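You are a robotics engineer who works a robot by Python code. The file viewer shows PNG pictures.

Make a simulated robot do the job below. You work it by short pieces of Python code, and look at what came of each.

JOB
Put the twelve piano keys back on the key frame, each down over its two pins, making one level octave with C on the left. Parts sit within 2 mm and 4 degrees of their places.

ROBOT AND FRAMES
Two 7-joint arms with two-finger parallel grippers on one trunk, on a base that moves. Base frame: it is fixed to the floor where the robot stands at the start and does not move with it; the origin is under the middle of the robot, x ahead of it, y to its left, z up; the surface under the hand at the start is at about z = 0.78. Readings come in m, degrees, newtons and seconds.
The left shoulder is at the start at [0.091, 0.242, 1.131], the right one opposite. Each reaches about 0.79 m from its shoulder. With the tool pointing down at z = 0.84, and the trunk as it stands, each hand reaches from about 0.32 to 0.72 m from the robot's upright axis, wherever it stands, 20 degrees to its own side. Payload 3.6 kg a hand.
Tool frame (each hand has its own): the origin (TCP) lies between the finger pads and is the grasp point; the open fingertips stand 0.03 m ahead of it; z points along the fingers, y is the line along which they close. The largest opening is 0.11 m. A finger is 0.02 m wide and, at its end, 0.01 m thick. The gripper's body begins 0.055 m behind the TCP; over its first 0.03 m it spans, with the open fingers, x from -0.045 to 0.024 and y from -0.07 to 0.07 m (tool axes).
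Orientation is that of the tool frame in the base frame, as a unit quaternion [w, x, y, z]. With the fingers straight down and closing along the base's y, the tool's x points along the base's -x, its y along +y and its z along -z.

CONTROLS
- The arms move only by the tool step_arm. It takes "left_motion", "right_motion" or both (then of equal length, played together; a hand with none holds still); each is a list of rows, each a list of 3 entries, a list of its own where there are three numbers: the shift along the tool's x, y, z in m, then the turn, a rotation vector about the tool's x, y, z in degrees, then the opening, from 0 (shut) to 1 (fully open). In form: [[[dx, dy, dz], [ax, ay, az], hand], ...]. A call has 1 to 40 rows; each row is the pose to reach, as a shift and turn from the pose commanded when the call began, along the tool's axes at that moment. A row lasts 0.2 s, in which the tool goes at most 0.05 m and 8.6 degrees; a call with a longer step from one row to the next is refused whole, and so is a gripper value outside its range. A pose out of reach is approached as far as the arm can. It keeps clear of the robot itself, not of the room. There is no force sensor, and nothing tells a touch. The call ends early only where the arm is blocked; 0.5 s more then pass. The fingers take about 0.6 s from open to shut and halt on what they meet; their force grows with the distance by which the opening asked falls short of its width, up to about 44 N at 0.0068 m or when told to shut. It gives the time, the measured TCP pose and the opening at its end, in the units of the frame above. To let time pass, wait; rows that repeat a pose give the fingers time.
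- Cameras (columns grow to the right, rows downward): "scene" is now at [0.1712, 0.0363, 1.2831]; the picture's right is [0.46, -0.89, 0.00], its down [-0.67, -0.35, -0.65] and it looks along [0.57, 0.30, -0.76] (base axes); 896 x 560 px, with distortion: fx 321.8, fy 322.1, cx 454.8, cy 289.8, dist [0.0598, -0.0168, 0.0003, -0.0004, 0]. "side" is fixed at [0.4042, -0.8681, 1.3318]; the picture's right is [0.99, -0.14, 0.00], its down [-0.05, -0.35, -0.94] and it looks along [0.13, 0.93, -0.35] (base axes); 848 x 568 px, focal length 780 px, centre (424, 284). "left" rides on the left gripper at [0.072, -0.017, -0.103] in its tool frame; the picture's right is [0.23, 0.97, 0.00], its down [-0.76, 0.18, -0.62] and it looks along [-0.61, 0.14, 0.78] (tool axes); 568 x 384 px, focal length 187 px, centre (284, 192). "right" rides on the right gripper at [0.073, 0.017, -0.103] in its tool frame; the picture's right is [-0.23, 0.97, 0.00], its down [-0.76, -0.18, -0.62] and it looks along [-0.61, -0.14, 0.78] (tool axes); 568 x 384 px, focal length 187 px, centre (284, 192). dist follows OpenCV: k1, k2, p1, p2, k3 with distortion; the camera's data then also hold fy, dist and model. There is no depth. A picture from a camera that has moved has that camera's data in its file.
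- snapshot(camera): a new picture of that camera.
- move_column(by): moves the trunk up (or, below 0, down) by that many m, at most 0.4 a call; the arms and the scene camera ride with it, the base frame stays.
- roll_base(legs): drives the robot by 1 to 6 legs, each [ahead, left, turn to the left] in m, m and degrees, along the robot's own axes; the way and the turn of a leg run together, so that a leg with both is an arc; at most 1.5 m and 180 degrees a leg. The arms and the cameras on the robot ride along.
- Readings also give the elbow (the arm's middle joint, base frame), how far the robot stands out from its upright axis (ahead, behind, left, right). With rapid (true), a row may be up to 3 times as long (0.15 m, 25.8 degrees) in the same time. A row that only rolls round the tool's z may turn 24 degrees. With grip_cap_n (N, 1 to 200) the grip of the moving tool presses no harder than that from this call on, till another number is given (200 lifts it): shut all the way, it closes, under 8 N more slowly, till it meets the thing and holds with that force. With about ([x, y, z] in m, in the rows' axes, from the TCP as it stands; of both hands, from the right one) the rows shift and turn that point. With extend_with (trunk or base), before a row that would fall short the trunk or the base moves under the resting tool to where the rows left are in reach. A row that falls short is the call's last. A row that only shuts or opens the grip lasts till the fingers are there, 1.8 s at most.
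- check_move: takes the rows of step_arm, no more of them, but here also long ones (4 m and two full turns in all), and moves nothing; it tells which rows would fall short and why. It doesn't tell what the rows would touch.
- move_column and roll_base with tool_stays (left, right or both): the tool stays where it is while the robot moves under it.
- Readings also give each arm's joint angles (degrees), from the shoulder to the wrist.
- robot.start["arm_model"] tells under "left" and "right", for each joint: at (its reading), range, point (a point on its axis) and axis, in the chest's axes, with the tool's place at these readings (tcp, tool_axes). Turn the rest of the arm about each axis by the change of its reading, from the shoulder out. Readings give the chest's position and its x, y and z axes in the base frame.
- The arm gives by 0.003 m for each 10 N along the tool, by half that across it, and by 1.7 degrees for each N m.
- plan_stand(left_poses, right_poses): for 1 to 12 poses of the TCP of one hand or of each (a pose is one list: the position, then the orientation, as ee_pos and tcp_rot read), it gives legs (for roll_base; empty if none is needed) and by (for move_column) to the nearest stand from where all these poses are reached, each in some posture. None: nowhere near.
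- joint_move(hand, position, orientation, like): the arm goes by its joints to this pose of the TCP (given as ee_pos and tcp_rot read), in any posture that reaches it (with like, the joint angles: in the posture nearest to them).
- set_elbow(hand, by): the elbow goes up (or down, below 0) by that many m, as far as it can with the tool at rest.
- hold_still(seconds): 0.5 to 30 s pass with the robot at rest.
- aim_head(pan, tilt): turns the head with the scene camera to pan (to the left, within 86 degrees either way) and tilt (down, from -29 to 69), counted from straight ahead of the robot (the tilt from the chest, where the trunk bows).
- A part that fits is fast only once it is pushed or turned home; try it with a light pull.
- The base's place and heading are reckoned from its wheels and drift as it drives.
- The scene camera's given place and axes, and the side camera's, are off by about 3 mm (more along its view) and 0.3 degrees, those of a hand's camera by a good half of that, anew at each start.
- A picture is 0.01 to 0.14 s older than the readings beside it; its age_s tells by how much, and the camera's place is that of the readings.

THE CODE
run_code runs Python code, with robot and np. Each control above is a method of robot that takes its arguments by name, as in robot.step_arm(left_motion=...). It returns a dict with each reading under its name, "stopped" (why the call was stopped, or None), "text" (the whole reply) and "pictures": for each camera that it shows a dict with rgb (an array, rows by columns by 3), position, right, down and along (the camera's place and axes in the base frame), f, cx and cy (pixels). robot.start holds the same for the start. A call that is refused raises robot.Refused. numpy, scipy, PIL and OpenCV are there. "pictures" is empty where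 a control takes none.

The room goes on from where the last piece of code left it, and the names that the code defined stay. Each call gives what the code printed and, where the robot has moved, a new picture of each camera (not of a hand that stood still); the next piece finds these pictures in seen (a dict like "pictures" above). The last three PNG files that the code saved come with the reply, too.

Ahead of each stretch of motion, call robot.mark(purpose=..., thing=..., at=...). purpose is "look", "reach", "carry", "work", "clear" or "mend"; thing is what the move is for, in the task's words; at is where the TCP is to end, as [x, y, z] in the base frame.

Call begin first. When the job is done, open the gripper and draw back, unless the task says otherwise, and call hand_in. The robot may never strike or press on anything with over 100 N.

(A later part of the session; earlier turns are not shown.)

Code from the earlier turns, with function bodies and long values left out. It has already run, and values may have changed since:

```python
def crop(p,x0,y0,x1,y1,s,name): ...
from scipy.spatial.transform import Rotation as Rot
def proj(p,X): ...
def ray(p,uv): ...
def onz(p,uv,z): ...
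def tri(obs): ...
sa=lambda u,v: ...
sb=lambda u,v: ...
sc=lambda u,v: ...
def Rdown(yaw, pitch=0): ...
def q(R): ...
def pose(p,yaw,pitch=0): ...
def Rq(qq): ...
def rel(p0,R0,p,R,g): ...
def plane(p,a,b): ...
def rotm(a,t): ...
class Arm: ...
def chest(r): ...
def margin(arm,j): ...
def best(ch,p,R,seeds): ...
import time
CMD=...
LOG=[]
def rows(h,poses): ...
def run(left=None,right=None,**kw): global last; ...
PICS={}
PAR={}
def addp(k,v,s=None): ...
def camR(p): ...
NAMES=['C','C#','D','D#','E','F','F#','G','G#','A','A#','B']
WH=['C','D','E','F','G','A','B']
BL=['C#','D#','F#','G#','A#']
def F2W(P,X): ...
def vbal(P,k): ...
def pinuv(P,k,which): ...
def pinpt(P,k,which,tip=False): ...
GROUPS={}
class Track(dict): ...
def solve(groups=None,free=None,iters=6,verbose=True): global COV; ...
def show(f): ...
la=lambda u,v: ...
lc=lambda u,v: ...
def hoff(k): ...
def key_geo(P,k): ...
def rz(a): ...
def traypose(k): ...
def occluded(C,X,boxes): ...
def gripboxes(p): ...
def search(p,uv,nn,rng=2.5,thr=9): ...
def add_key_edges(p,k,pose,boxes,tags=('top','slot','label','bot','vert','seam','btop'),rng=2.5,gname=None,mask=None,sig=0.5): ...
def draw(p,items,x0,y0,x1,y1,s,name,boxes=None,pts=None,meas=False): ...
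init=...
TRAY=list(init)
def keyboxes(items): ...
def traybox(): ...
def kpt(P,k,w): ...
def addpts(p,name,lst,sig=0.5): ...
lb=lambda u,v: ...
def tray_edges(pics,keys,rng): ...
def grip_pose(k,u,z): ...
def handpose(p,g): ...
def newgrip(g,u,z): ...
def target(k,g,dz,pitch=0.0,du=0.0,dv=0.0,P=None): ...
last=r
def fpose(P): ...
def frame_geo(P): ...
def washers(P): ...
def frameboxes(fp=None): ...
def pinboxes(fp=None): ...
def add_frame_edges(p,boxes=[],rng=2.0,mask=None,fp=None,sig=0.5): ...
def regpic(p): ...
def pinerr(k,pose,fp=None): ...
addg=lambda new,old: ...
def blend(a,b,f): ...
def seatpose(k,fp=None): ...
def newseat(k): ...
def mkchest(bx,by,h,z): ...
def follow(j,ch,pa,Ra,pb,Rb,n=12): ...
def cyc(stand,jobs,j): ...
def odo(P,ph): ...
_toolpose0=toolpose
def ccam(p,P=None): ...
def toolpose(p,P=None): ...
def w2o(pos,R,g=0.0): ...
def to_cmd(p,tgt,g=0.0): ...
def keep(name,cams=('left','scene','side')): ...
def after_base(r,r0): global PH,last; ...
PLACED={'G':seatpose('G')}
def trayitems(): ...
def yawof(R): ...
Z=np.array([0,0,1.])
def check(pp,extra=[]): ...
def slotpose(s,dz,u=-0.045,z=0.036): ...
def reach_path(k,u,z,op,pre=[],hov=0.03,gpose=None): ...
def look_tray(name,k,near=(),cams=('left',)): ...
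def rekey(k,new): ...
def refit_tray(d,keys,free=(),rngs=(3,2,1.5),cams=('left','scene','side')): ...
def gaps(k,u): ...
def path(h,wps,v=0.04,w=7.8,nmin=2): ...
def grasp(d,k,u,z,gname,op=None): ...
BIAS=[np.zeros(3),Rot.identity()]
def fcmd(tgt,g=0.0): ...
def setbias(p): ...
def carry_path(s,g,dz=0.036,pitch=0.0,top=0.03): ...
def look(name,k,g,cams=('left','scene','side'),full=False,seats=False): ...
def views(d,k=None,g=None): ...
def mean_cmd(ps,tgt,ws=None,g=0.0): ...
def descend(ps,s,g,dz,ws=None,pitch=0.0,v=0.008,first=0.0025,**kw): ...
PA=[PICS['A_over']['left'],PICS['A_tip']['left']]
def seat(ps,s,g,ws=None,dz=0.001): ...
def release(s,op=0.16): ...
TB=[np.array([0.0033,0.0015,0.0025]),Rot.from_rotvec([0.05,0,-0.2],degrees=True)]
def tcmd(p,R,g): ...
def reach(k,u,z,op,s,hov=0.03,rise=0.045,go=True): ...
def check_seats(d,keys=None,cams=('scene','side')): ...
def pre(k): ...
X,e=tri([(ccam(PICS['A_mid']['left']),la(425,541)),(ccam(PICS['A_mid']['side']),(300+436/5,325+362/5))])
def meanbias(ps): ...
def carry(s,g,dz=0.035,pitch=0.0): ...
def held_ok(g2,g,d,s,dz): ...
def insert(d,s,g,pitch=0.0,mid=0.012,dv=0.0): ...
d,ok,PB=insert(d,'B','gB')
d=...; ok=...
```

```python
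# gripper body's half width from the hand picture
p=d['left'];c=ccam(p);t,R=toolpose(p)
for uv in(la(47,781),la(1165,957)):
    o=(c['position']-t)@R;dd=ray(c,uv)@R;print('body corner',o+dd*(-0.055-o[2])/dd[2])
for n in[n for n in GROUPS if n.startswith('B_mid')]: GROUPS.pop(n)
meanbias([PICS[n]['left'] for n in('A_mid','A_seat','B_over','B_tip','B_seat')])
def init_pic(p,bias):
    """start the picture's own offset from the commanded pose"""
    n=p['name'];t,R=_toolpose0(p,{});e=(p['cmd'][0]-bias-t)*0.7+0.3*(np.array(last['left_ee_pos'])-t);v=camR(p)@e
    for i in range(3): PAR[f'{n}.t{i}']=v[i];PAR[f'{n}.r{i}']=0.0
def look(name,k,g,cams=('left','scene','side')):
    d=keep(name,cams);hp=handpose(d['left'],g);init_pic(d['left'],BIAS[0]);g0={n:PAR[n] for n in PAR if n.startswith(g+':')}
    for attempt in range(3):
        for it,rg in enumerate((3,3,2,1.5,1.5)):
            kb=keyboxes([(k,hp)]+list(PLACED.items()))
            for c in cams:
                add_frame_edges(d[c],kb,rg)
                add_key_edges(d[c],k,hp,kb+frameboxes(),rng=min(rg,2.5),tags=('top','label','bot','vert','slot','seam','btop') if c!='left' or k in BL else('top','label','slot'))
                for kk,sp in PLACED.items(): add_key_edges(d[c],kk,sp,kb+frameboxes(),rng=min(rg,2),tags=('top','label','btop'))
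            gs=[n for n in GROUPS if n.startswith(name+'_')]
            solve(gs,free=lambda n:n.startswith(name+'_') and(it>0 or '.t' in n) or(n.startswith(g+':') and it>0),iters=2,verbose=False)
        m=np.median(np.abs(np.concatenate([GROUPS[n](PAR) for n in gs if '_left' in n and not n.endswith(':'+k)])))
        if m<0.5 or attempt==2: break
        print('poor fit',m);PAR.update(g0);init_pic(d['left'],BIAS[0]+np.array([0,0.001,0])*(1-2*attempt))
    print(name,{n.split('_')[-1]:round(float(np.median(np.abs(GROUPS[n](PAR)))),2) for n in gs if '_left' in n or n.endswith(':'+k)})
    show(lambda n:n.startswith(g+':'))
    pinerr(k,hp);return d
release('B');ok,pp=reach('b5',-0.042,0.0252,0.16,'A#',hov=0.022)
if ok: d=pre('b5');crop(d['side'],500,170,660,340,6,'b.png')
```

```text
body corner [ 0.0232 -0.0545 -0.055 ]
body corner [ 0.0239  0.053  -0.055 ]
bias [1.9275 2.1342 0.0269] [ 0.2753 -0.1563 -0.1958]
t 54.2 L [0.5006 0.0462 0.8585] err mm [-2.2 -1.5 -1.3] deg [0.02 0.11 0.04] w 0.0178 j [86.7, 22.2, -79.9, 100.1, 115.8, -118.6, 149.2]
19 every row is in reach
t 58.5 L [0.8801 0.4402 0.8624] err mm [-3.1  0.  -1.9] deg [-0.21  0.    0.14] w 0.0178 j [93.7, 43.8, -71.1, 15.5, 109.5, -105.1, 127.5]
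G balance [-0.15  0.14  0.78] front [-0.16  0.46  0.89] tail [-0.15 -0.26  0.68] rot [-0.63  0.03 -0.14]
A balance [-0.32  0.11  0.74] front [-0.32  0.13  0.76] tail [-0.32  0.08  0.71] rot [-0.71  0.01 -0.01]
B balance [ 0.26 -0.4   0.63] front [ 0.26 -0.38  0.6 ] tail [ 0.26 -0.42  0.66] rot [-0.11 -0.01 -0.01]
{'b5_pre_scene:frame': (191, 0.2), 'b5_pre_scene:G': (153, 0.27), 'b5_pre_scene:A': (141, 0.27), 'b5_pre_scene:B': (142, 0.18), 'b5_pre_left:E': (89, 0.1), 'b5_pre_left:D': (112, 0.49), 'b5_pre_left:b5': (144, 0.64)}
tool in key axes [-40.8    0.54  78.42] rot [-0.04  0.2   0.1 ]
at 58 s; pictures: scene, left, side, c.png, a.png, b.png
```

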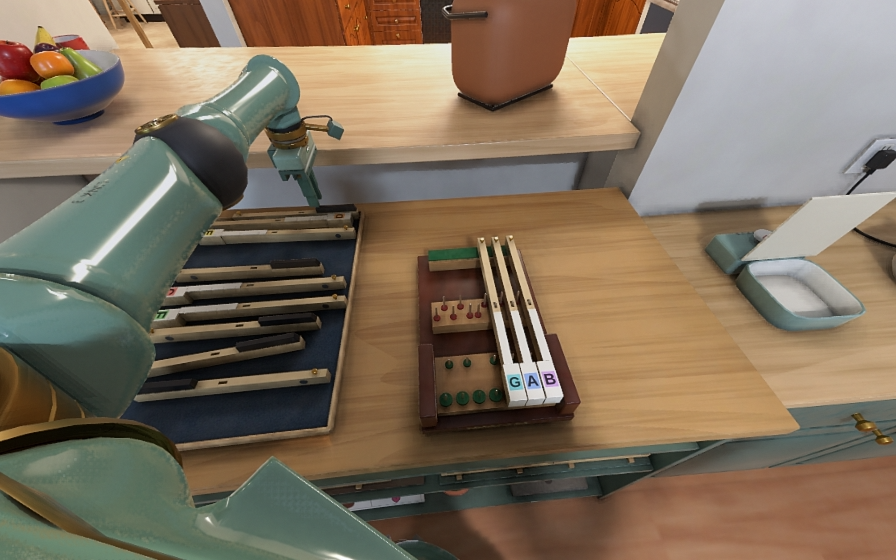

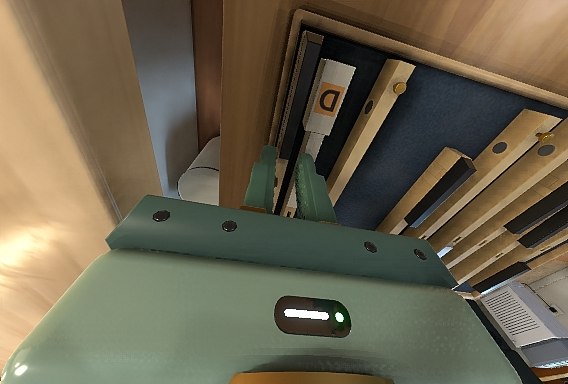

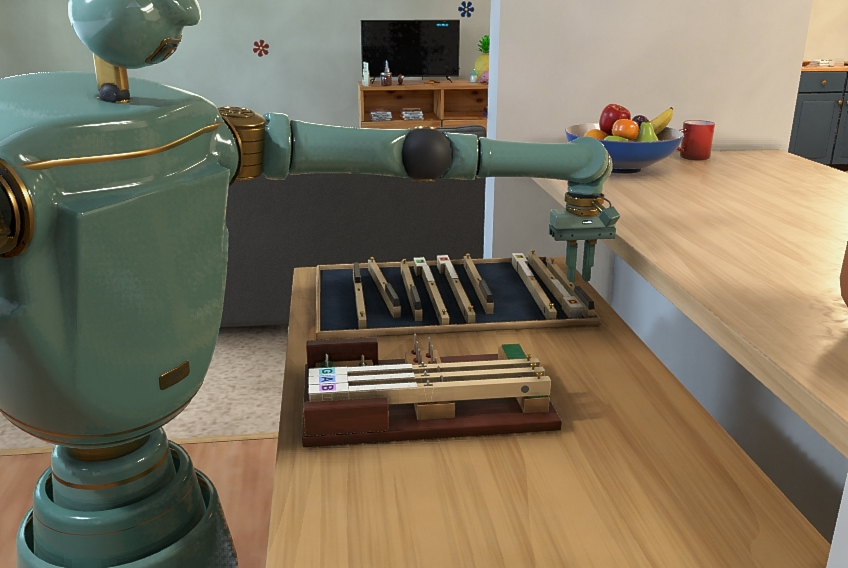

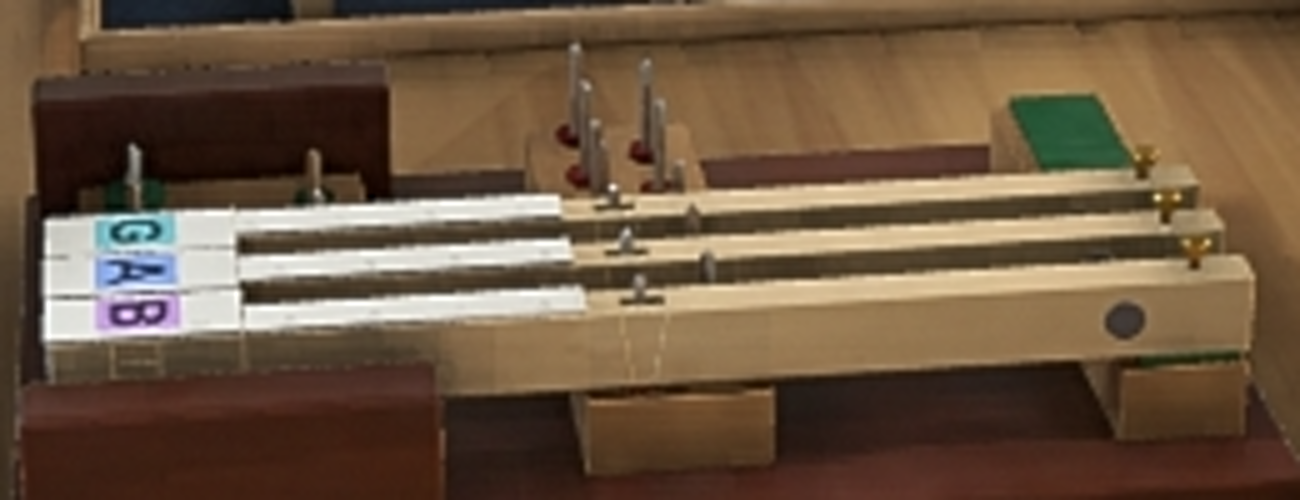

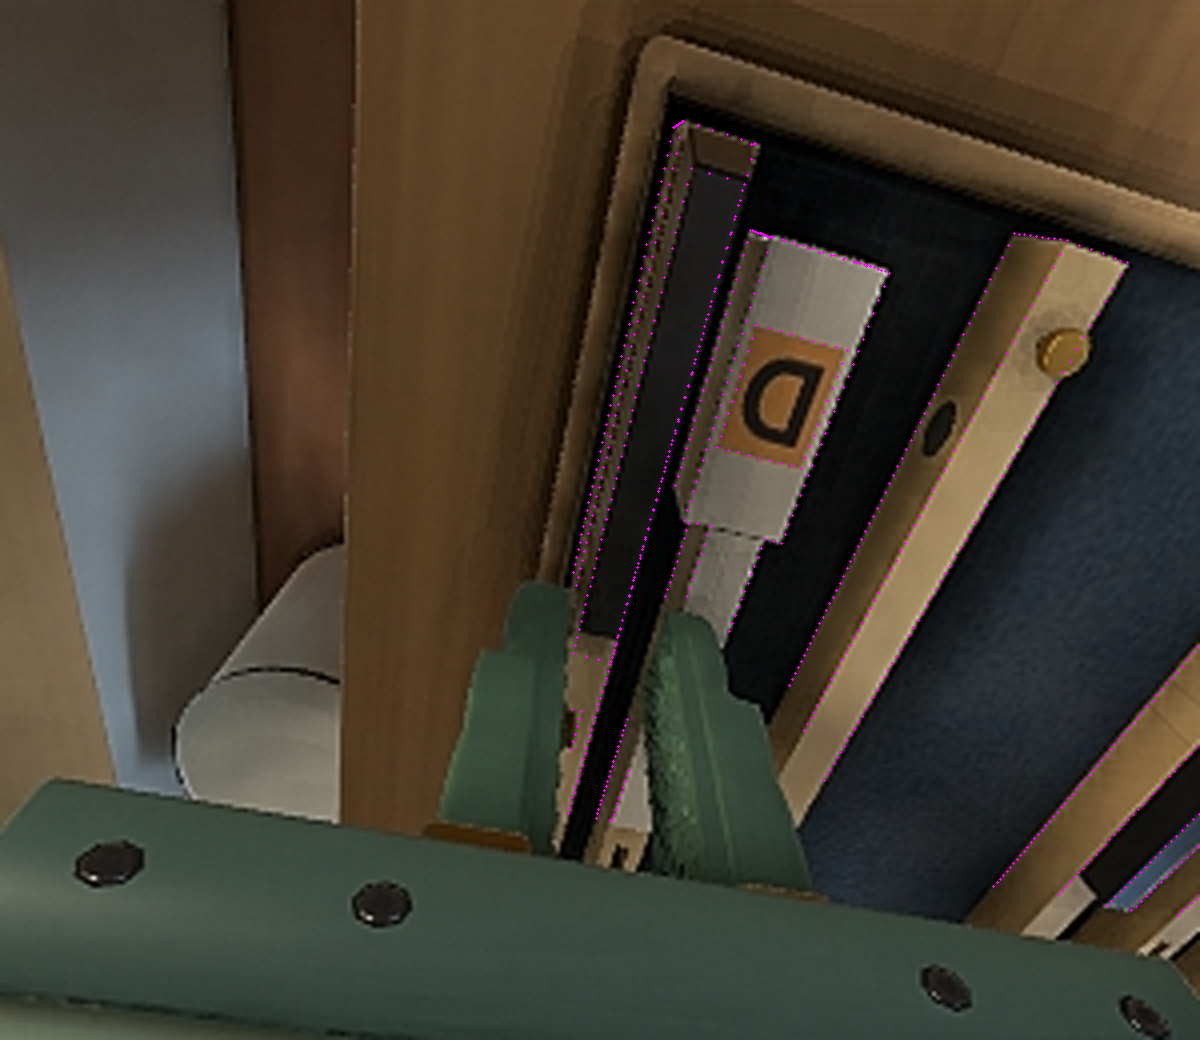

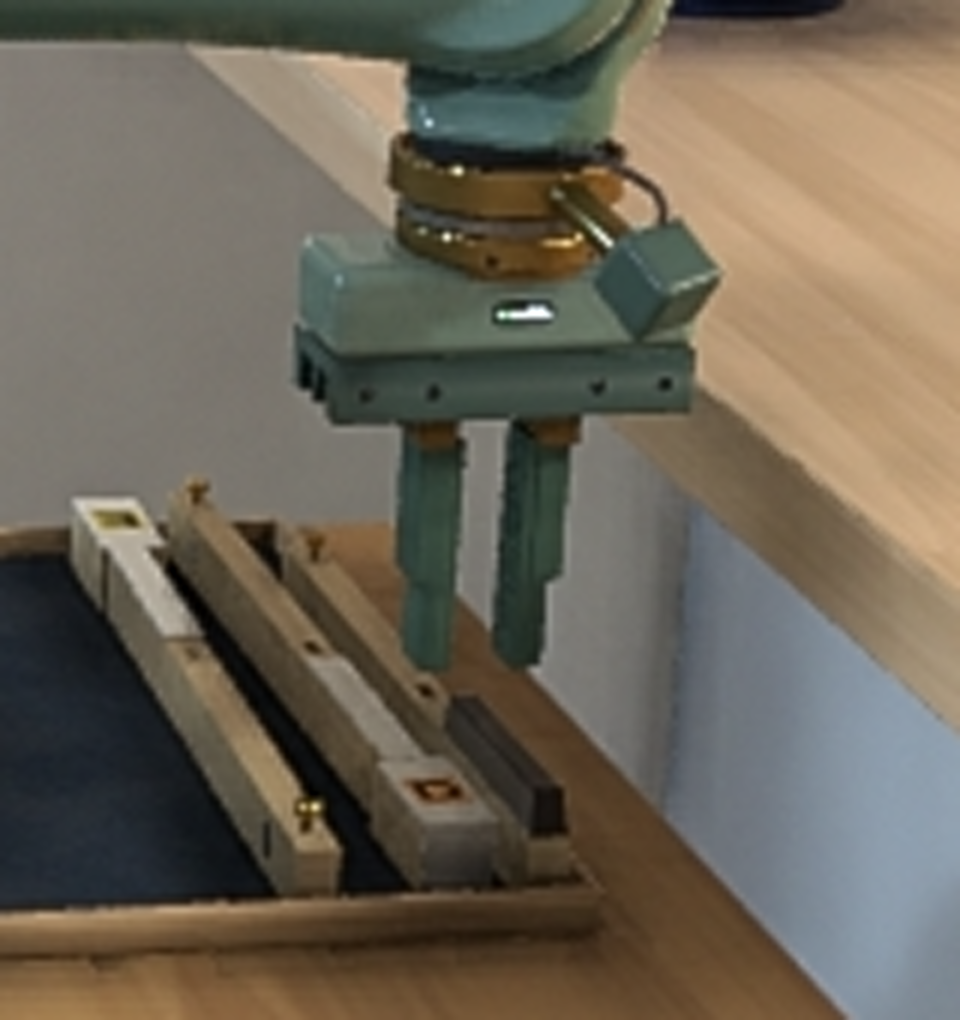

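```python
addp('bw0',0.0115,0.001);addp('bF0',-0.1222,0.003);addp('bW',-0.035,0.002);addp('bW2',-0.035,0.003)
_kg=key_geo
def key_geo(P,k):
    if k in WH: return _kg(P,k)
    H=P['H'];E=[];sl,sw=P['sl']/2,P['sw']/2
    def rect(u0,u1,v0,v1,z,tag,which='lrfb'):
        if 'l' in which:E.append(((u0,v1,z),(u1,v1,z),tag))
        if 'r' in which:E.append(((u0,v0,z),(u1,v0,z),tag))
        if 'f' in which:E.append(((u0,v0,z),(u0,v1,z),tag))
        if 'b' in which:E.append(((u1,v0,z),(u1,v1,z),tag))
    rect(-sl,sl,-sw,sw,H,'slot');w=P['wB']/2;b=P['bw']/2;b0=P['bw0']/2;T=H+P['bH'];uf=P['bF']+P['bS']
    rect(P['bW'],P['bT'],-w,w,H,'top','lrb');rect(P['bF0'],P['bW'],-b0,b0,H,'seam');rect(uf,P['bW2'],-b,b,T,'btop');rect(P['bF'],P['bT'],-w,w,0,'bot')
    for s in(-1,1):
        E.append(((P['bT'],s*w,0),(P['bT'],s*w,H),'vert'));E.append(((P['bF'],s*w,0),(P['bF'],s*w,H),'vert'));E.append(((P['bF0'],s*b0,H),(uf,s*b,T),'btop'))
    B=[((P['bF'],-w,0),(P['bT'],w,H-0.0002)),((uf,-b,H),(P['bW2'],b,T)),(((uf+P['bF0'])/2,-(b+b0)/2,H),(P['bW2'],(b+b0)/2,(T+H)/2))]
    return np.array([e[0] for e in E],float),np.array([e[1] for e in E],float),[e[2] for e in E],B
old=[n for n in GROUPS if ':' in n and n.split(':')[1] in('b1','b2','b3','b4','b4b','b5')]
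for n in old: GROUPS.pop(n)
ALLT=list(init)
def redo_black(rg):
    for nm,cams,present in(('start',('left','side'),ALLT),('G_hover',('left','scene'),ALLT),('G_down',('left',),ALLT),('G_grip',('left',),ALLT[1:]),('A_pre',('left','scene'),[k if k!='b4' else 'b4b' for k in ALLT[1:]]),('B_pre',('left',),[k if k!='b4' else 'b4b' for k in ALLT[1:] if k!='A']),('b5_pre',('left',),list(TRAY))):
        tb=keyboxes([(k,traypose(k)) for k in present])+traybox()
        for c in cams:
            for k in present:
                if k not in WH: add_key_edges(PICS[nm][c],k,traypose(k),tb,rng=rg)
use=lambda:[n for n in GROUPS if not(':' in n and n.split(':')[1] in('G','A','B') and n.split('_')[1] in('over','tip','tip2','mid','seat') and n[0] in 'AB') and not(n.split('_')[0] in('A','B','b5') and n.split(':')[0].endswith(('scene','side')))]
t0=time.time()
for rg in(2.5,1.5): redo_black(rg);solve(use(),iters=2,verbose=False)
print(time.time()-t0);show(lambda n:'.' not in n and ':' not in n);show(lambda n:n.split('.')[0] in('left','odo1','scene','side') or n.split(':')[0] in TRAY)
p=d['left'];t,R=toolpose(p);tk,Rk=traypose('b5')(PAR);print('tool in key axes',np.round((t-tk)@Rk*1e3,2))
draw(p,trayitems(),260,10,360,190,7,'a.png',keyboxes(trayitems()));draw(PICS['A_pre']['left'],trayitems(),290,60,380,200,8,'b.png',keyboxes(trayitems()))
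```

```text
4.7500386238098145
fx=542.70(0.45)  fy=116.77(0.39)  fyaw=-18.22(0.90)  P=23.50(0.03)  Q=13.71(0.02)  uFW=-133.06(0.16)  uFB=-80.05(0.11)  uBB=19.99(0.09)  zF=812.53(0.99)  zB=822.56(0.99)  zFT=828.46(1.22)  zBT=852.32(1.13)  H=21.52(0.05)  tw=1.82(0.03)  wT=12.51(0.03)  wH=22.15(0.04)  uF=-156.09(0.22)  uN=-105.03(0.18)  uW=-15.16(0.16)  uT=165.11(0.24)  sl=12.49(0.20)  sw=4.69(0.12)  bF=-122.97(0.22)  bW=-34.87(0.32)  bT=144.95(0.22)  bH=12.98(0.05)  bw=8.65(0.06)  bS=5.53(0.11)  wB=12.51(0.04)  zT=784.51(1.00)  uL=-131.87(0.20)  lL=22.03(0.08)  wL=18.11(0.04)  uC=149.97(0.47)  bC=130.24(0.33)  cH=6.49(0.27)  rFW=9.52(0.02)  rFB=6.18(0.03)  rB=5.64(0.05)  tF=3.80(0.09)  tB=2.98(0.18)  fr0=-149.83(0.18)  fr1=-65.28(0.10)  br0=-14.85(0.08)  br1=34.57(0.14)  vR=84.49(4.00)  vR2=83.27(0.13)  kr0=133.71(0.26)  kr1=163.76(0.29)  zK=821.33(1.00)  vK=85.48(0.36)  ck0=-158.00(5.00)  ck1=-60.00(5.00)  cv0=84.50(4.00)  cv1=104.00(4.00)  zC=836.00(4.00)  bw0=11.85(0.10)  bF0=-122.97(0.23)  bW2=-35.35(0.24)
scene.t0=-1.84(0.70)  scene.r0=6.80(0.83)  scene.t1=-1.91(0.85)  scene.r1=7.19(0.94)  scene.t2=-0.11(1.06)  scene.r2=-1.05(0.88)  side.t0=1.65(1.19)  side.r0=1.08(0.45)  side.t1=-1.45(1.05)  side.r1=-1.80(0.85)  side.t2=-0.81(1.45)  side.r2=-0.08(0.57)  left.t0=-1.40(0.22)  left.r0=1.35(0.44)  left.t1=-0.16(0.66)  left.r1=-0.20(0.62)  left.t2=-0.66(0.82)  left.r2=-0.83(0.71)  scene.bloom=117.10(12.33)  side.bloom=244.19(14.65)  left.bloom=125.69(13.45)  b1:x=478.56(0.40)  b1:y=509.34(0.45)  b1:a=-1589.89(1.08)  b2:x=528.92(0.40)  b2:y=536.81(0.46)  b2:a=1667.05(0.99)  b3:x=579.01(0.40)  b3:y=517.17(0.45)  b3:a=1553.14(1.02)  F:x=620.26(0.41)  F:y=518.33(0.45)  F:a=-1583.57(0.98)  C:x=668.74(0.43)  C:y=525.81(0.46)  C:a=-1588.56(0.98)  E:x=817.67(0.51)  E:y=518.90(0.50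)  E:a=-1617.50(1.02)  D:x=858.12(0.54)  D:y=520.19(0.52)  D:a=1553.72(1.06)  b5:x=882.31(0.54)  b5:y=475.59(0.52)  b5:a=1552.73(1.18)  odo1.x=0.81(0.45)  odo1.y=-2.61(0.50)  odo1.z=-0.17(0.39)  odo1.a=-3.06(0.50)  b4b:x=713.31(0.45)  b4b:y=531.62(0.48)  b4b:a=1535.97(1.06)
tool in key axes [-41.15   0.43  78.31]
at 58 s; pictures: a.png, b.png
```

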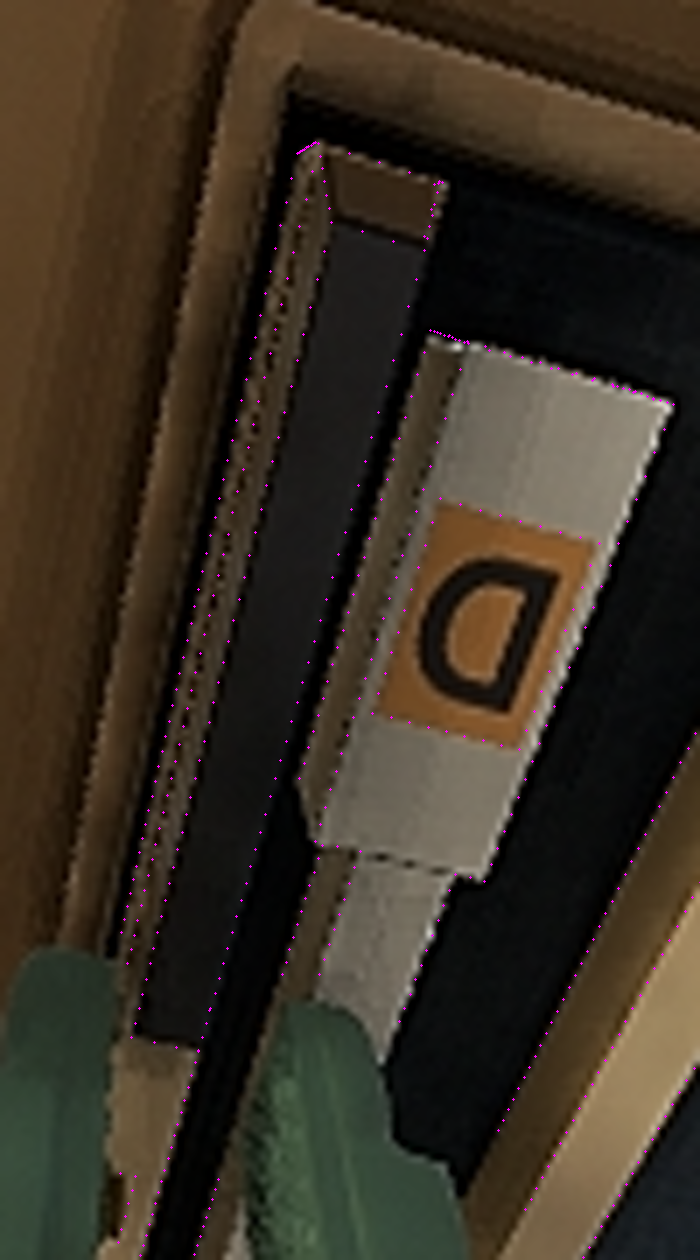

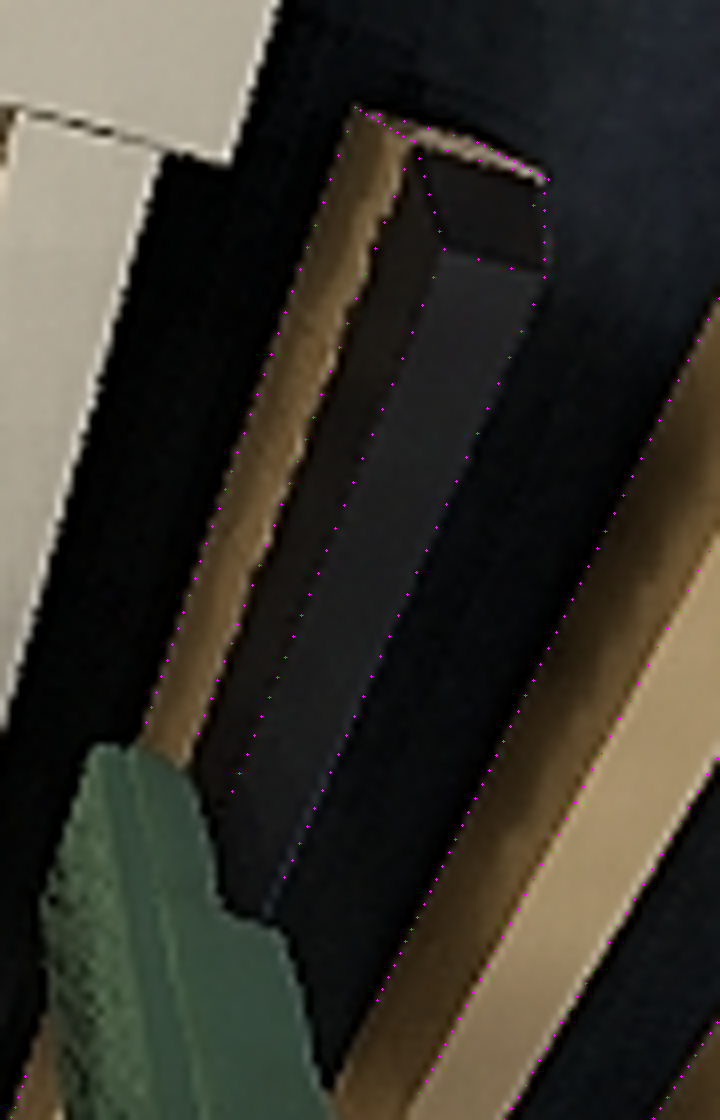

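```python
grasp(d,'b5',-0.047,0.025,'gAs')
c=CMD['left'];robot.mark(purpose='carry',thing='A# key',at=list(map(float,fcmd(target('A#','gAs',0.001))[0])))
run(path('left',[(c[0]+Z*0.045,c[1],0)],v=0.025))
d=keep('As_lift');addg('gAsL','gAs');hp=handpose(d['left'],'gAsL');addp('gAsL:ry',0,0.05)
for rg in(3,2,1.5):
    for c in('left','side','scene'): add_key_edges(d[c],'A#',hp,keyboxes([('A#',hp)]),rng=rg)
    solve([n for n in GROUPS if n.startswith('As_lift')],free=lambda n:n.startswith('gAsL'),iters=2)
show(lambda n:n.startswith('gAs'))
draw(d['left'],[('A#',hp)],234,0,384,220,5,'a.png',keyboxes([('A#',hp)]));draw(d['side'],[('A#',hp)],500,170,660,340,6,'b.png',keyboxes([('A#',hp)]))
```

```text
t 59.9 L [0.8789 0.4331 0.8487] err mm [-4.7 -1.2  7.7] deg [-0.3  -0.05  0.32] w 0.0178 j [92.5, 41.5, -69.9, 12.5, 107.7, -102.7, 125.5]
t 60.7 L [0.8797 0.4315 0.8501] err mm [-3.9 -2.8  9.1] deg [0.11 0.03 0.32] w 0.0002 j [92.7, 41.3, -70.1, 12.4, 107.3, -102.9, 125.8]
{'gAs_left:b': (61, 0.53)}
gAs:u=-45.10(0.37)  gAs:z=60.66(1.47)  gAs:v=0.39(0.26)  gAs:rx=3.52(4.01)  gAs:ry=-4.53(8.78)  gAs:rz=0.60(2.48)
t 61.9 L [0.8787 0.4333 0.8937] err mm [-4.9 -1.   7.7] deg [0.11 0.03 0.48] w 0.0002 j [94.6, 47.5, -67.4, 25.6, 109.0, -112.1, 136.7]
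{'As_lift_left:A#': (62, 1.72), 'As_lift_side:A#': (21, 1.89), 'As_lift_scene:A#': (36, 1.58)}
{'As_lift_left:A#': (48, 0.66), 'As_lift_side:A#': (18, 1.51), 'As_lift_scene:A#': (30, 0.59)}
{'As_lift_left:A#': (44, 0.45), 'As_lift_side:A#': (13, 0.86), 'As_lift_scene:A#': (24, 0.53)}
gAs:u=-45.10(0.00)  gAs:z=60.66(0.00)  gAs:v=0.39(0.00)  gAs:rx=3.52(0.00)  gAs:ry=-4.53(0.00)  gAs:rz=0.60(0.00)  gAs_left.t0=0.00(0.00)  gAs_left.r0=0.00(0.00)  gAs_left.t1=0.00(0.00)  gAs_left.r1=0.00(0.00)  gAs_left.t2=0.00(0.00)  gAs_left.r2=0.00(0.00)  gAsL:u=-46.97(0.28)  gAsL:z=61.19(0.44)  gAsL:v=1.09(0.18)  gAsL:rx=6.27(4.71)  gAsL:ry=35.10(5.43)  gAsL:rz=-0.89(2.40)
at 62 s; pictures: scene, left, side, a.png, b.png
```

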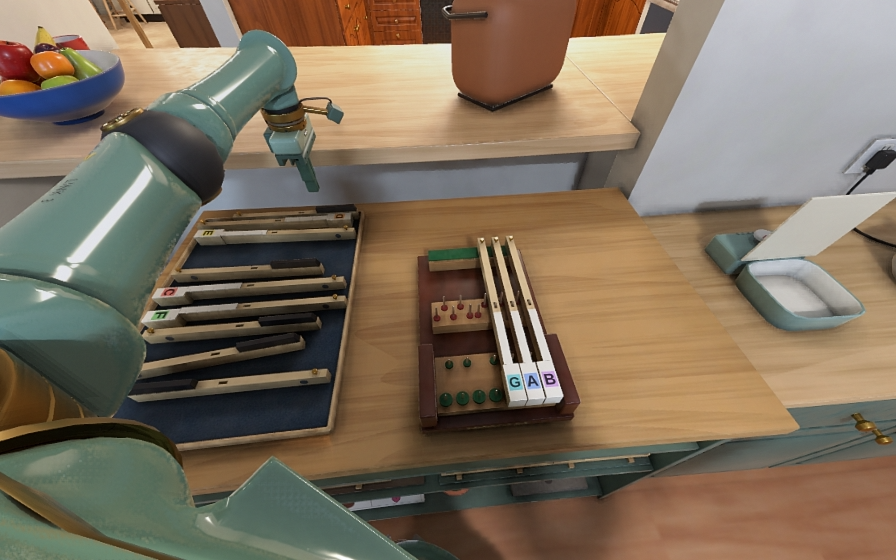

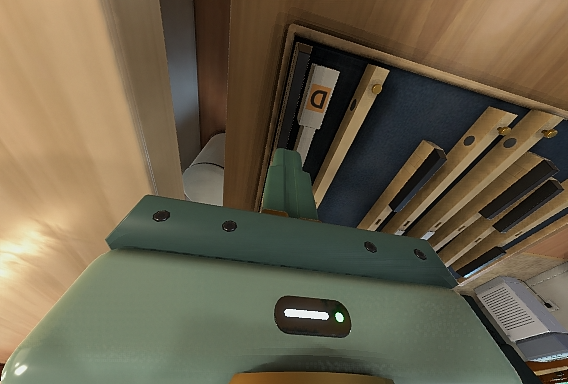

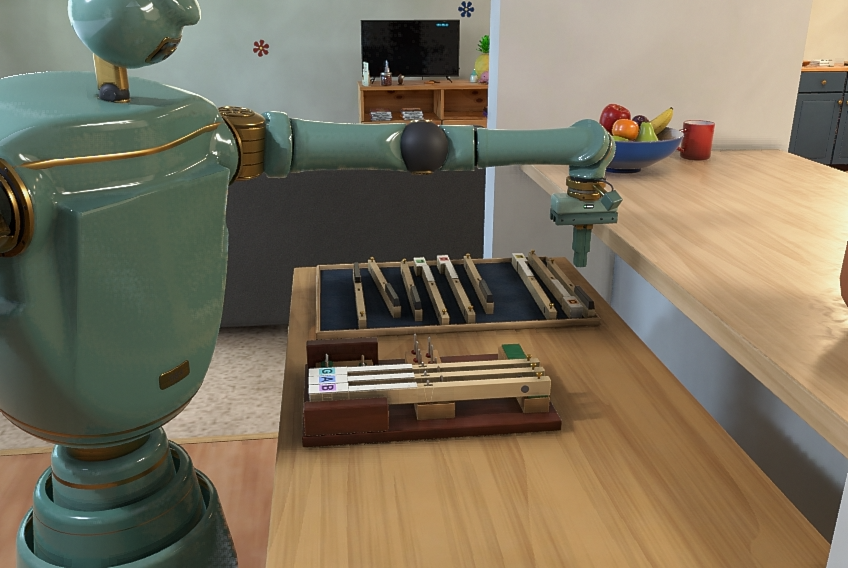

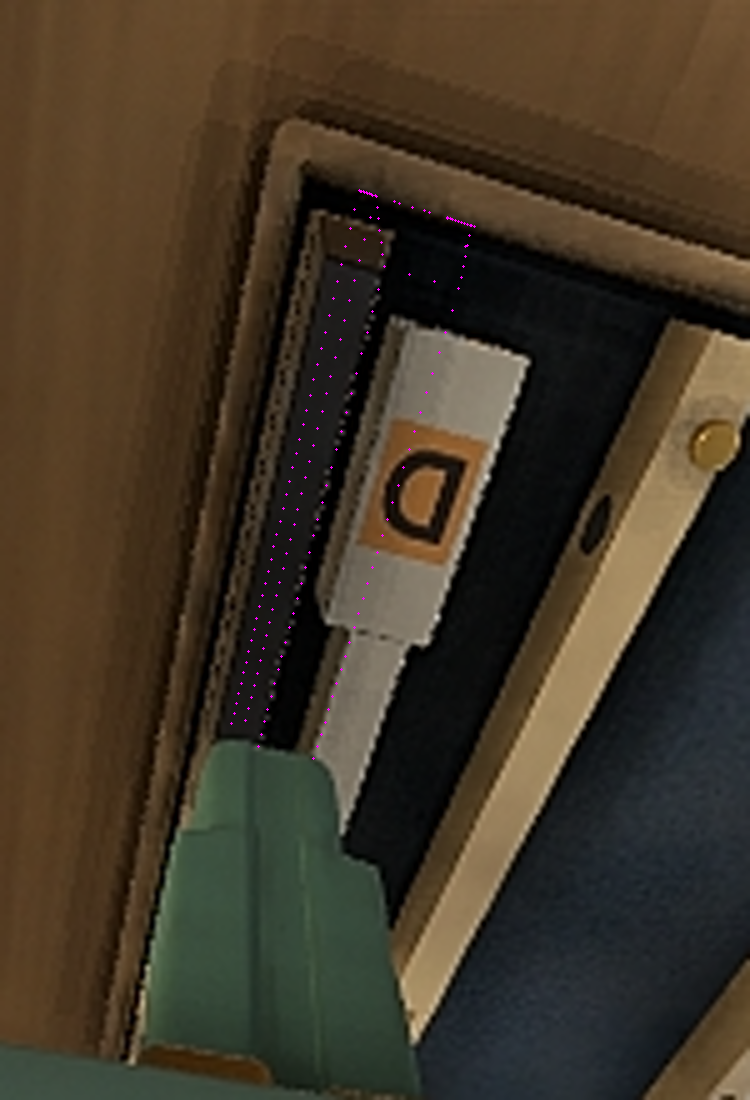

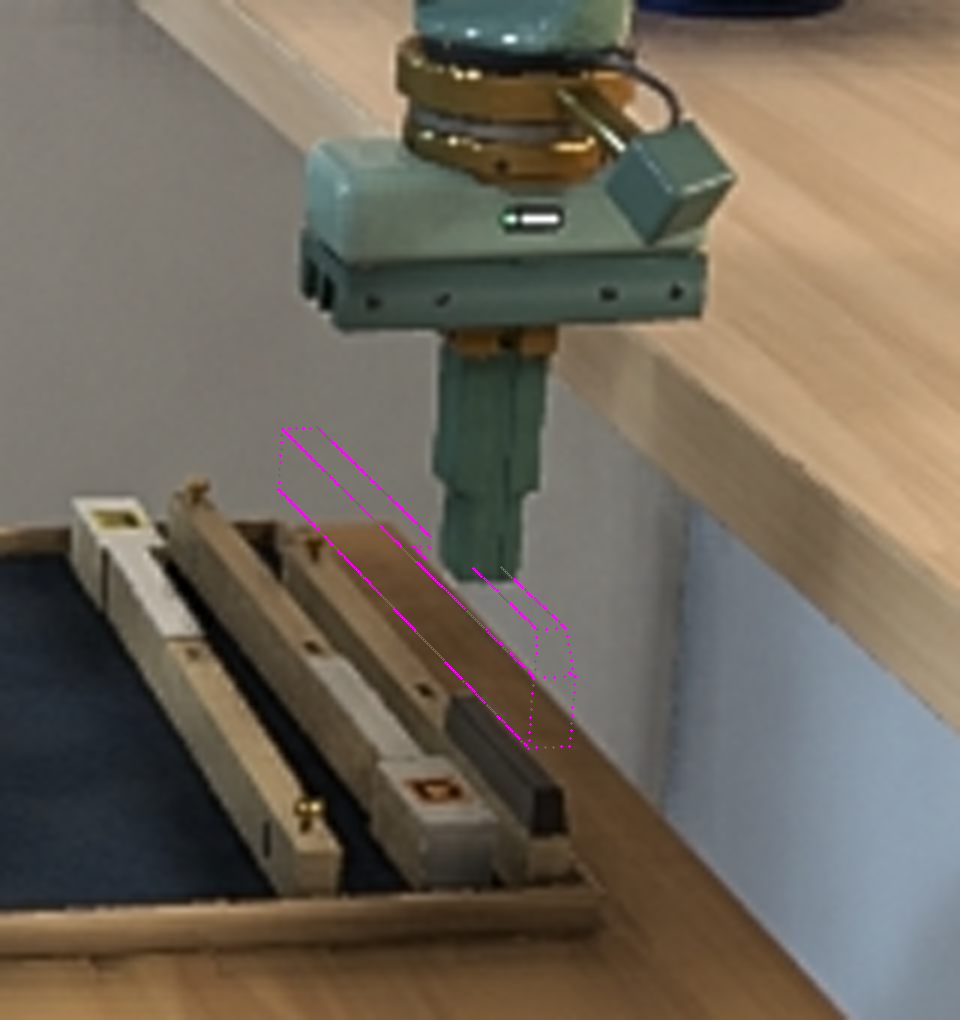

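```python
print(LOG[-3]['text'][:400])
for n in[n for n in GROUPS if n.startswith('As_lift')]: GROUPS.pop(n)
TRAY.append('b5')
pb=PICS['b5_pre']['left'];b5bias=pb['cmd'][0]-_toolpose0(pb,PAR)[0];print(b5bias)
robot.mark(purpose='mend',thing='sharp key',at=[0.879,0.433,0.864])
r=robot.move_column(by=-0.03);print(r['text']);last=r
CMD['left']=(CMD['left'][0]-Z*0.03,CMD['left'][1],0.0)
d=keep('b5_pre2');refit_tray(d,['E','D','b5','b4b'],cams=('left',),rngs=(3,3,2,1.5))
p=d['left'];t,R=_toolpose0(p,PAR);print('cmd-true',CMD['left'][0]-t,(CMD['left'][1]*Rot.from_matrix(R).inv()).as_rotvec(degrees=True))
CMD['left']=(t+b5bias,CMD['left'][1],0.0);p['cmd']=CMD['left']
t,R=toolpose(p);tk,Rk=traypose('b5')(PAR);print('tool in key axes',np.round((t-tk)@Rk*1e3,2))
draw(p,trayitems(),234,0,434,220,5,'a.png',keyboxes(trayitems()))
```

```text
time_s: 59.9
left_ee_pos: [0.8789, 0.4331, 0.8487]
left_tcp_rot: [0.0, -0.702, 0.712, -0.001]
left_width: 0.0178
left_joint angles: [92.5, 41.5, -69.9, 12.5, 107.7, -102.7, 125.5]
left_elbow: [0.5938, 0.4291, 1.0691]
left hand out of reach, approached as far as the arm can: row 3 (row 3: the arm is stretched; short by 0.01 m and 0.0 degrees)
right_ee_pos: [-0.064, -0.2756, 0.8977]
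right_tcp_rot: [
[0.0042 0.0004 0.0013]
time_s: 62.9
left_ee_pos: [0.8793, 0.4322, 0.8627]
left_tcp_rot: [0.003, -0.702, 0.712, 0.002]
left_width: 0.0002
left_joint angles: [84.6, 48.3, -34.3, 36.6, 93.0, -125.4, 145.0]
left_elbow: [0.592, 0.4684, 1.0186]
right_ee_pos: [-0.0639, -0.2762, 0.8673]
right_tcp_rot: [-0.001, 0.635, 0.772, -0.001]
right_width: 0.1099
right_joint angles: [48.4, 139.0, -75.5, 133.2, 119.2, -51.3, 51.6]
right_elbow: [-0.2027, -0.12, 1.2576]
trunk travel left (down, up): [-0.193, 0.57]
robot x, y, heading: [0.0638, 0.2697, -34.1]
stands out: [0.665, 0.287, 0.65, 0.578]
chest position: [0.1406, 0.2159, 1.0783]
chest axes: [[0.7989, -0.5415, -0.2617], [0.561, 0.8278, -0.0003], [0.2168, -0.1466, 0.9652]]
head pan, tilt: [27.7, 49.5]
{'b5_pre2_left:E': (96, 0.1), 'b5_pre2_left:D': (97, 0.46), 'b5_pre2_left:b5': (110, 0.55), 'b5_pre2_left:b4b': (88, 0.18)}
cmd-true [ 0.0054  0.0013 -0.0081] [-0.1812  0.0321 -0.4182]
tool in key axes [-47.95   1.14  79.45]
at 63 s; pictures: scene, right, left, side, a.png
```

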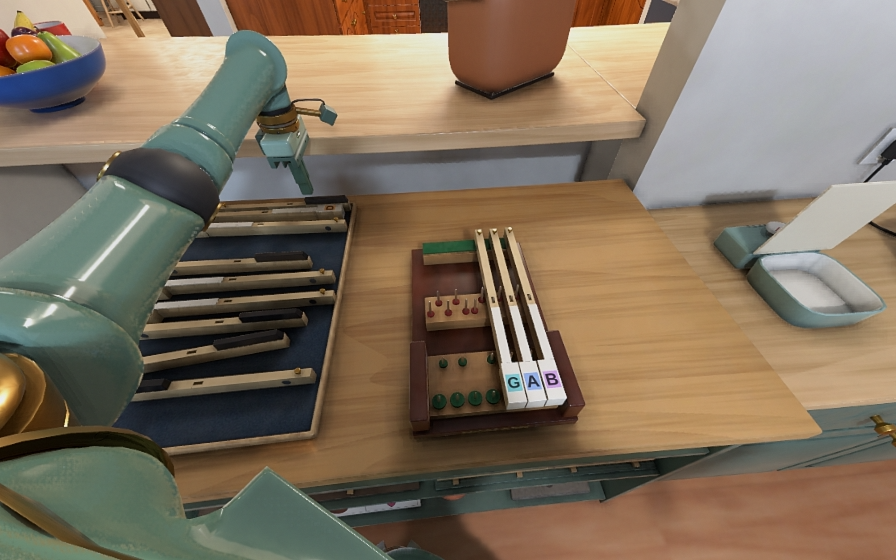

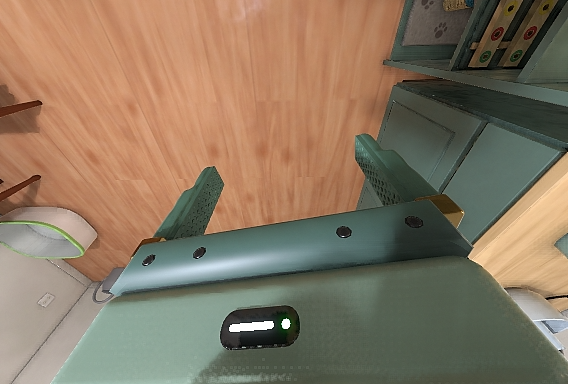

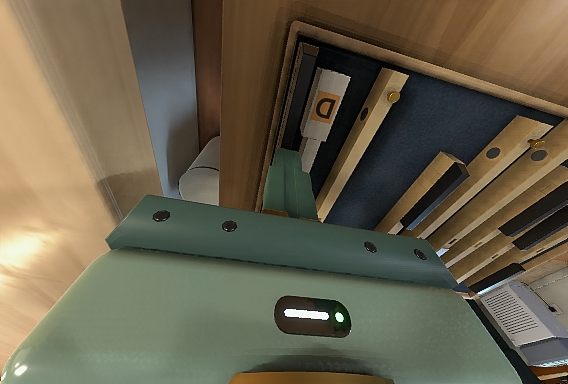

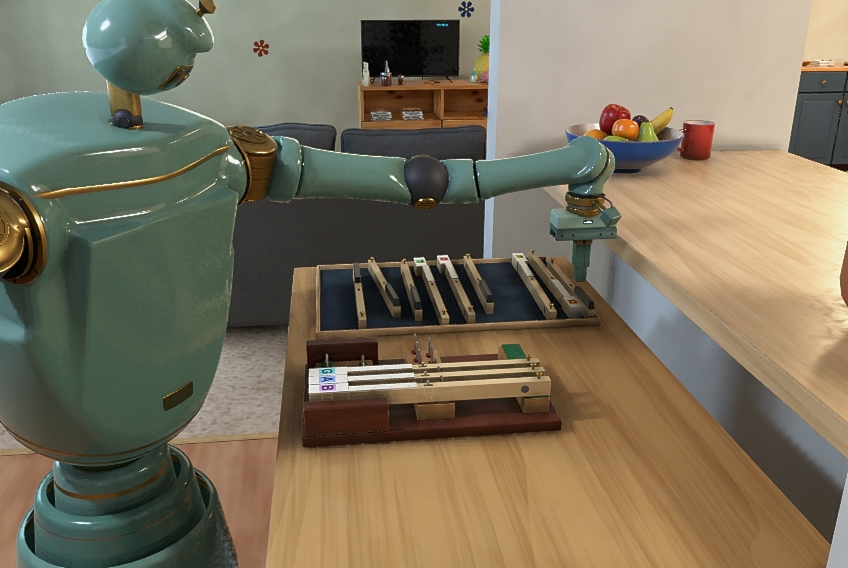

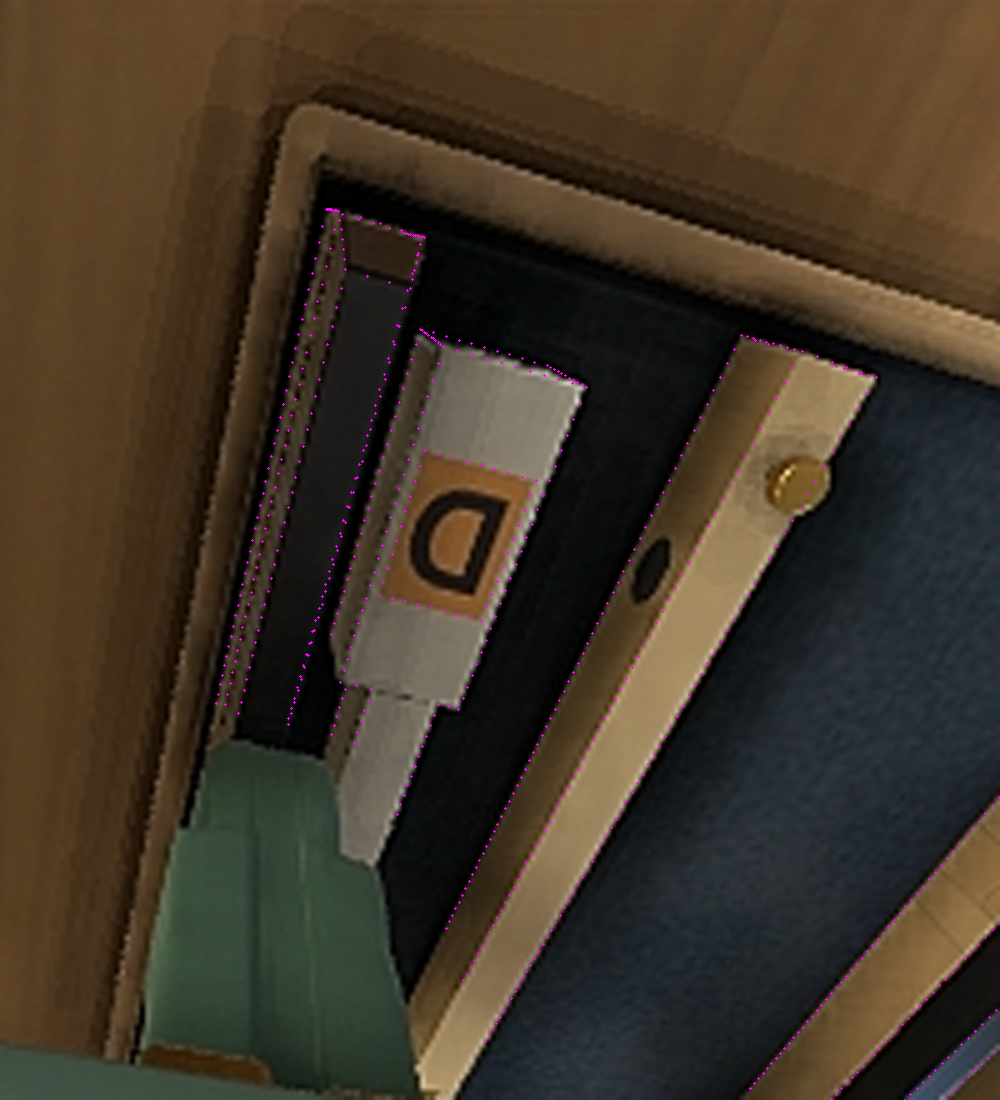

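```python
_run=run
def run(left=None,right=None,**kw):
    r=_run(left,right,**kw)
    if 'out of reach' in r['text'] or r['stopped']: raise RuntimeError(r['text'])
    return r
def grasp(d,k,u,z,gname,op=None,purpose='reach'):
    op=op or CMD['left'][2];g,gR=grip_pose(k,u,z);c=to_cmd(d['left'],(g,gR),op);h=CMD['left'][0][2]-c[0][2]
    robot.mark(purpose=purpose,thing=(k if k in WH else 'sharp')+' key',at=list(map(float,c[0])))
    pp=path('left',[(c[0]+Z*max(h-0.008,h*0.6),c[1],op),c],v=[0.008,0.016] if op==CMD['left'][2] else[0.004,0.012])
    assert check(pp)
    r=run(pp);e=np.array(r['left_ee_pos'])-w2o(g,gR)[0];assert np.abs(e).max()<0.004,e
    r=run([(c[0],c[1],0.0)]);assert 0.007<r['left_width']<0.0135;newgrip(gname,u,z+0.03)
    d2=keep(gname,('left',));p=d2['left'];hp=handpose(p,gname);kk=k if k in WH else 'b'
    for rg in(4,3,2,1.5):
        add_key_edges(p,kk,hp,keyboxes([(kk,hp)]),rng=rg,tags=('top','label') if k in WH else('top','bot','vert','seam','btop','slot'))
        solve([n for n in GROUPS if n.startswith(gname+'_')],free=lambda n:n.startswith(gname+':'),iters=2,verbose=rg==1.5)
    GROUPS.pop(p['name']+':'+kk);show(lambda n:n.startswith(gname+':'));TRAY.remove(k);return r
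grasp(d,'b5',-0.047,0.025,'gAs',op=0.16,purpose='mend')
c=CMD['left'];robot.mark(purpose='carry',thing='A# key',at=list(map(float,fcmd(target('A#','gAs',0.001))[0])))
run(path('left',[(c[0]+Z*0.045,c[1],0)],v=0.025))
d=keep('As_lift');addg('gAsL','gAs');hp=handpose(d['left'],'gAsL');addp('gAsL:ry',0,0.05)
for rg in(3,2,1.5):
    for c in('left','side','scene'): add_key_edges(d[c],'A#',hp,keyboxes([('A#',hp)]),rng=rg)
    solve([n for n in GROUPS if n.startswith('As_lift')],free=lambda n:n.startswith('gAsL') or n.startswith('As_lift'),iters=2)
show(lambda n:n.startswith('gAsL'))
draw(d['left'],[('A#',hp)],234,0,384,220,5,'a.png',keyboxes([('A#',hp)]));draw(d['side'],[('A#',hp)],500,170,660,340,6,'b.png',keyboxes([('A#',hp)]))
```

```text
5 every row is in reach
t 64.4 L [0.8796 0.4332 0.8407] err mm [-4.  -1.1 -0.3] deg [ 0.1   0.05 -0.02] w 0.018 j [83.0, 47.4, -34.5, 33.8, 90.5, -120.1, 140.1]
t 65.0 L [0.8801 0.433  0.8388] err mm [-3.5 -1.3 -2.2] deg [ 0.1   0.05 -0.02] w 0.0097 j [82.7, 47.6, -34.4, 34.3, 90.7, -120.3, 140.5]
{'gAs_left:b': (104, 0.33)}
gAs:u=-47.98(0.19)  gAs:z=48.52(1.12)  gAs:v=-0.92(0.20)  gAs:rx=-2.75(3.75)  gAs:ry=0.72(7.02)  gAs:rz=2.06(1.85)
t 66.1 L [0.8793 0.4361 0.882 ] err mm [-4.3  1.8 -4. ] deg [ 0.02 -0.03 -0.02] w 0.0097 j [87.3, 48.0, -33.6, 35.2, 93.5, -128.6, 145.2]
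{'As_lift_left:A#': (113, 0.22), 'As_lift_side:A#': (39, 2.59), 'As_lift_scene:A#': (71, 1.51)}
{'As_lift_left:A#': (106, 0.22), 'As_lift_side:A#': (23, 1.12), 'As_lift_scene:A#': (48, 0.91)}
{'As_lift_left:A#': (105, 0.2), 'As_lift_side:A#': (20, 1.04), 'As_lift_scene:A#': (41, 0.64)}
gAsL:u=-47.71(0.13)  gAsL:z=47.69(0.81)  gAsL:v=-1.02(0.16)  gAsL:rx=-0.56(3.66)  gAsL:ry=-12.13(3.56)  gAsL:rz=0.56(1.73)
at 66 s; pictures: scene, left, side, a.png, b.png
```

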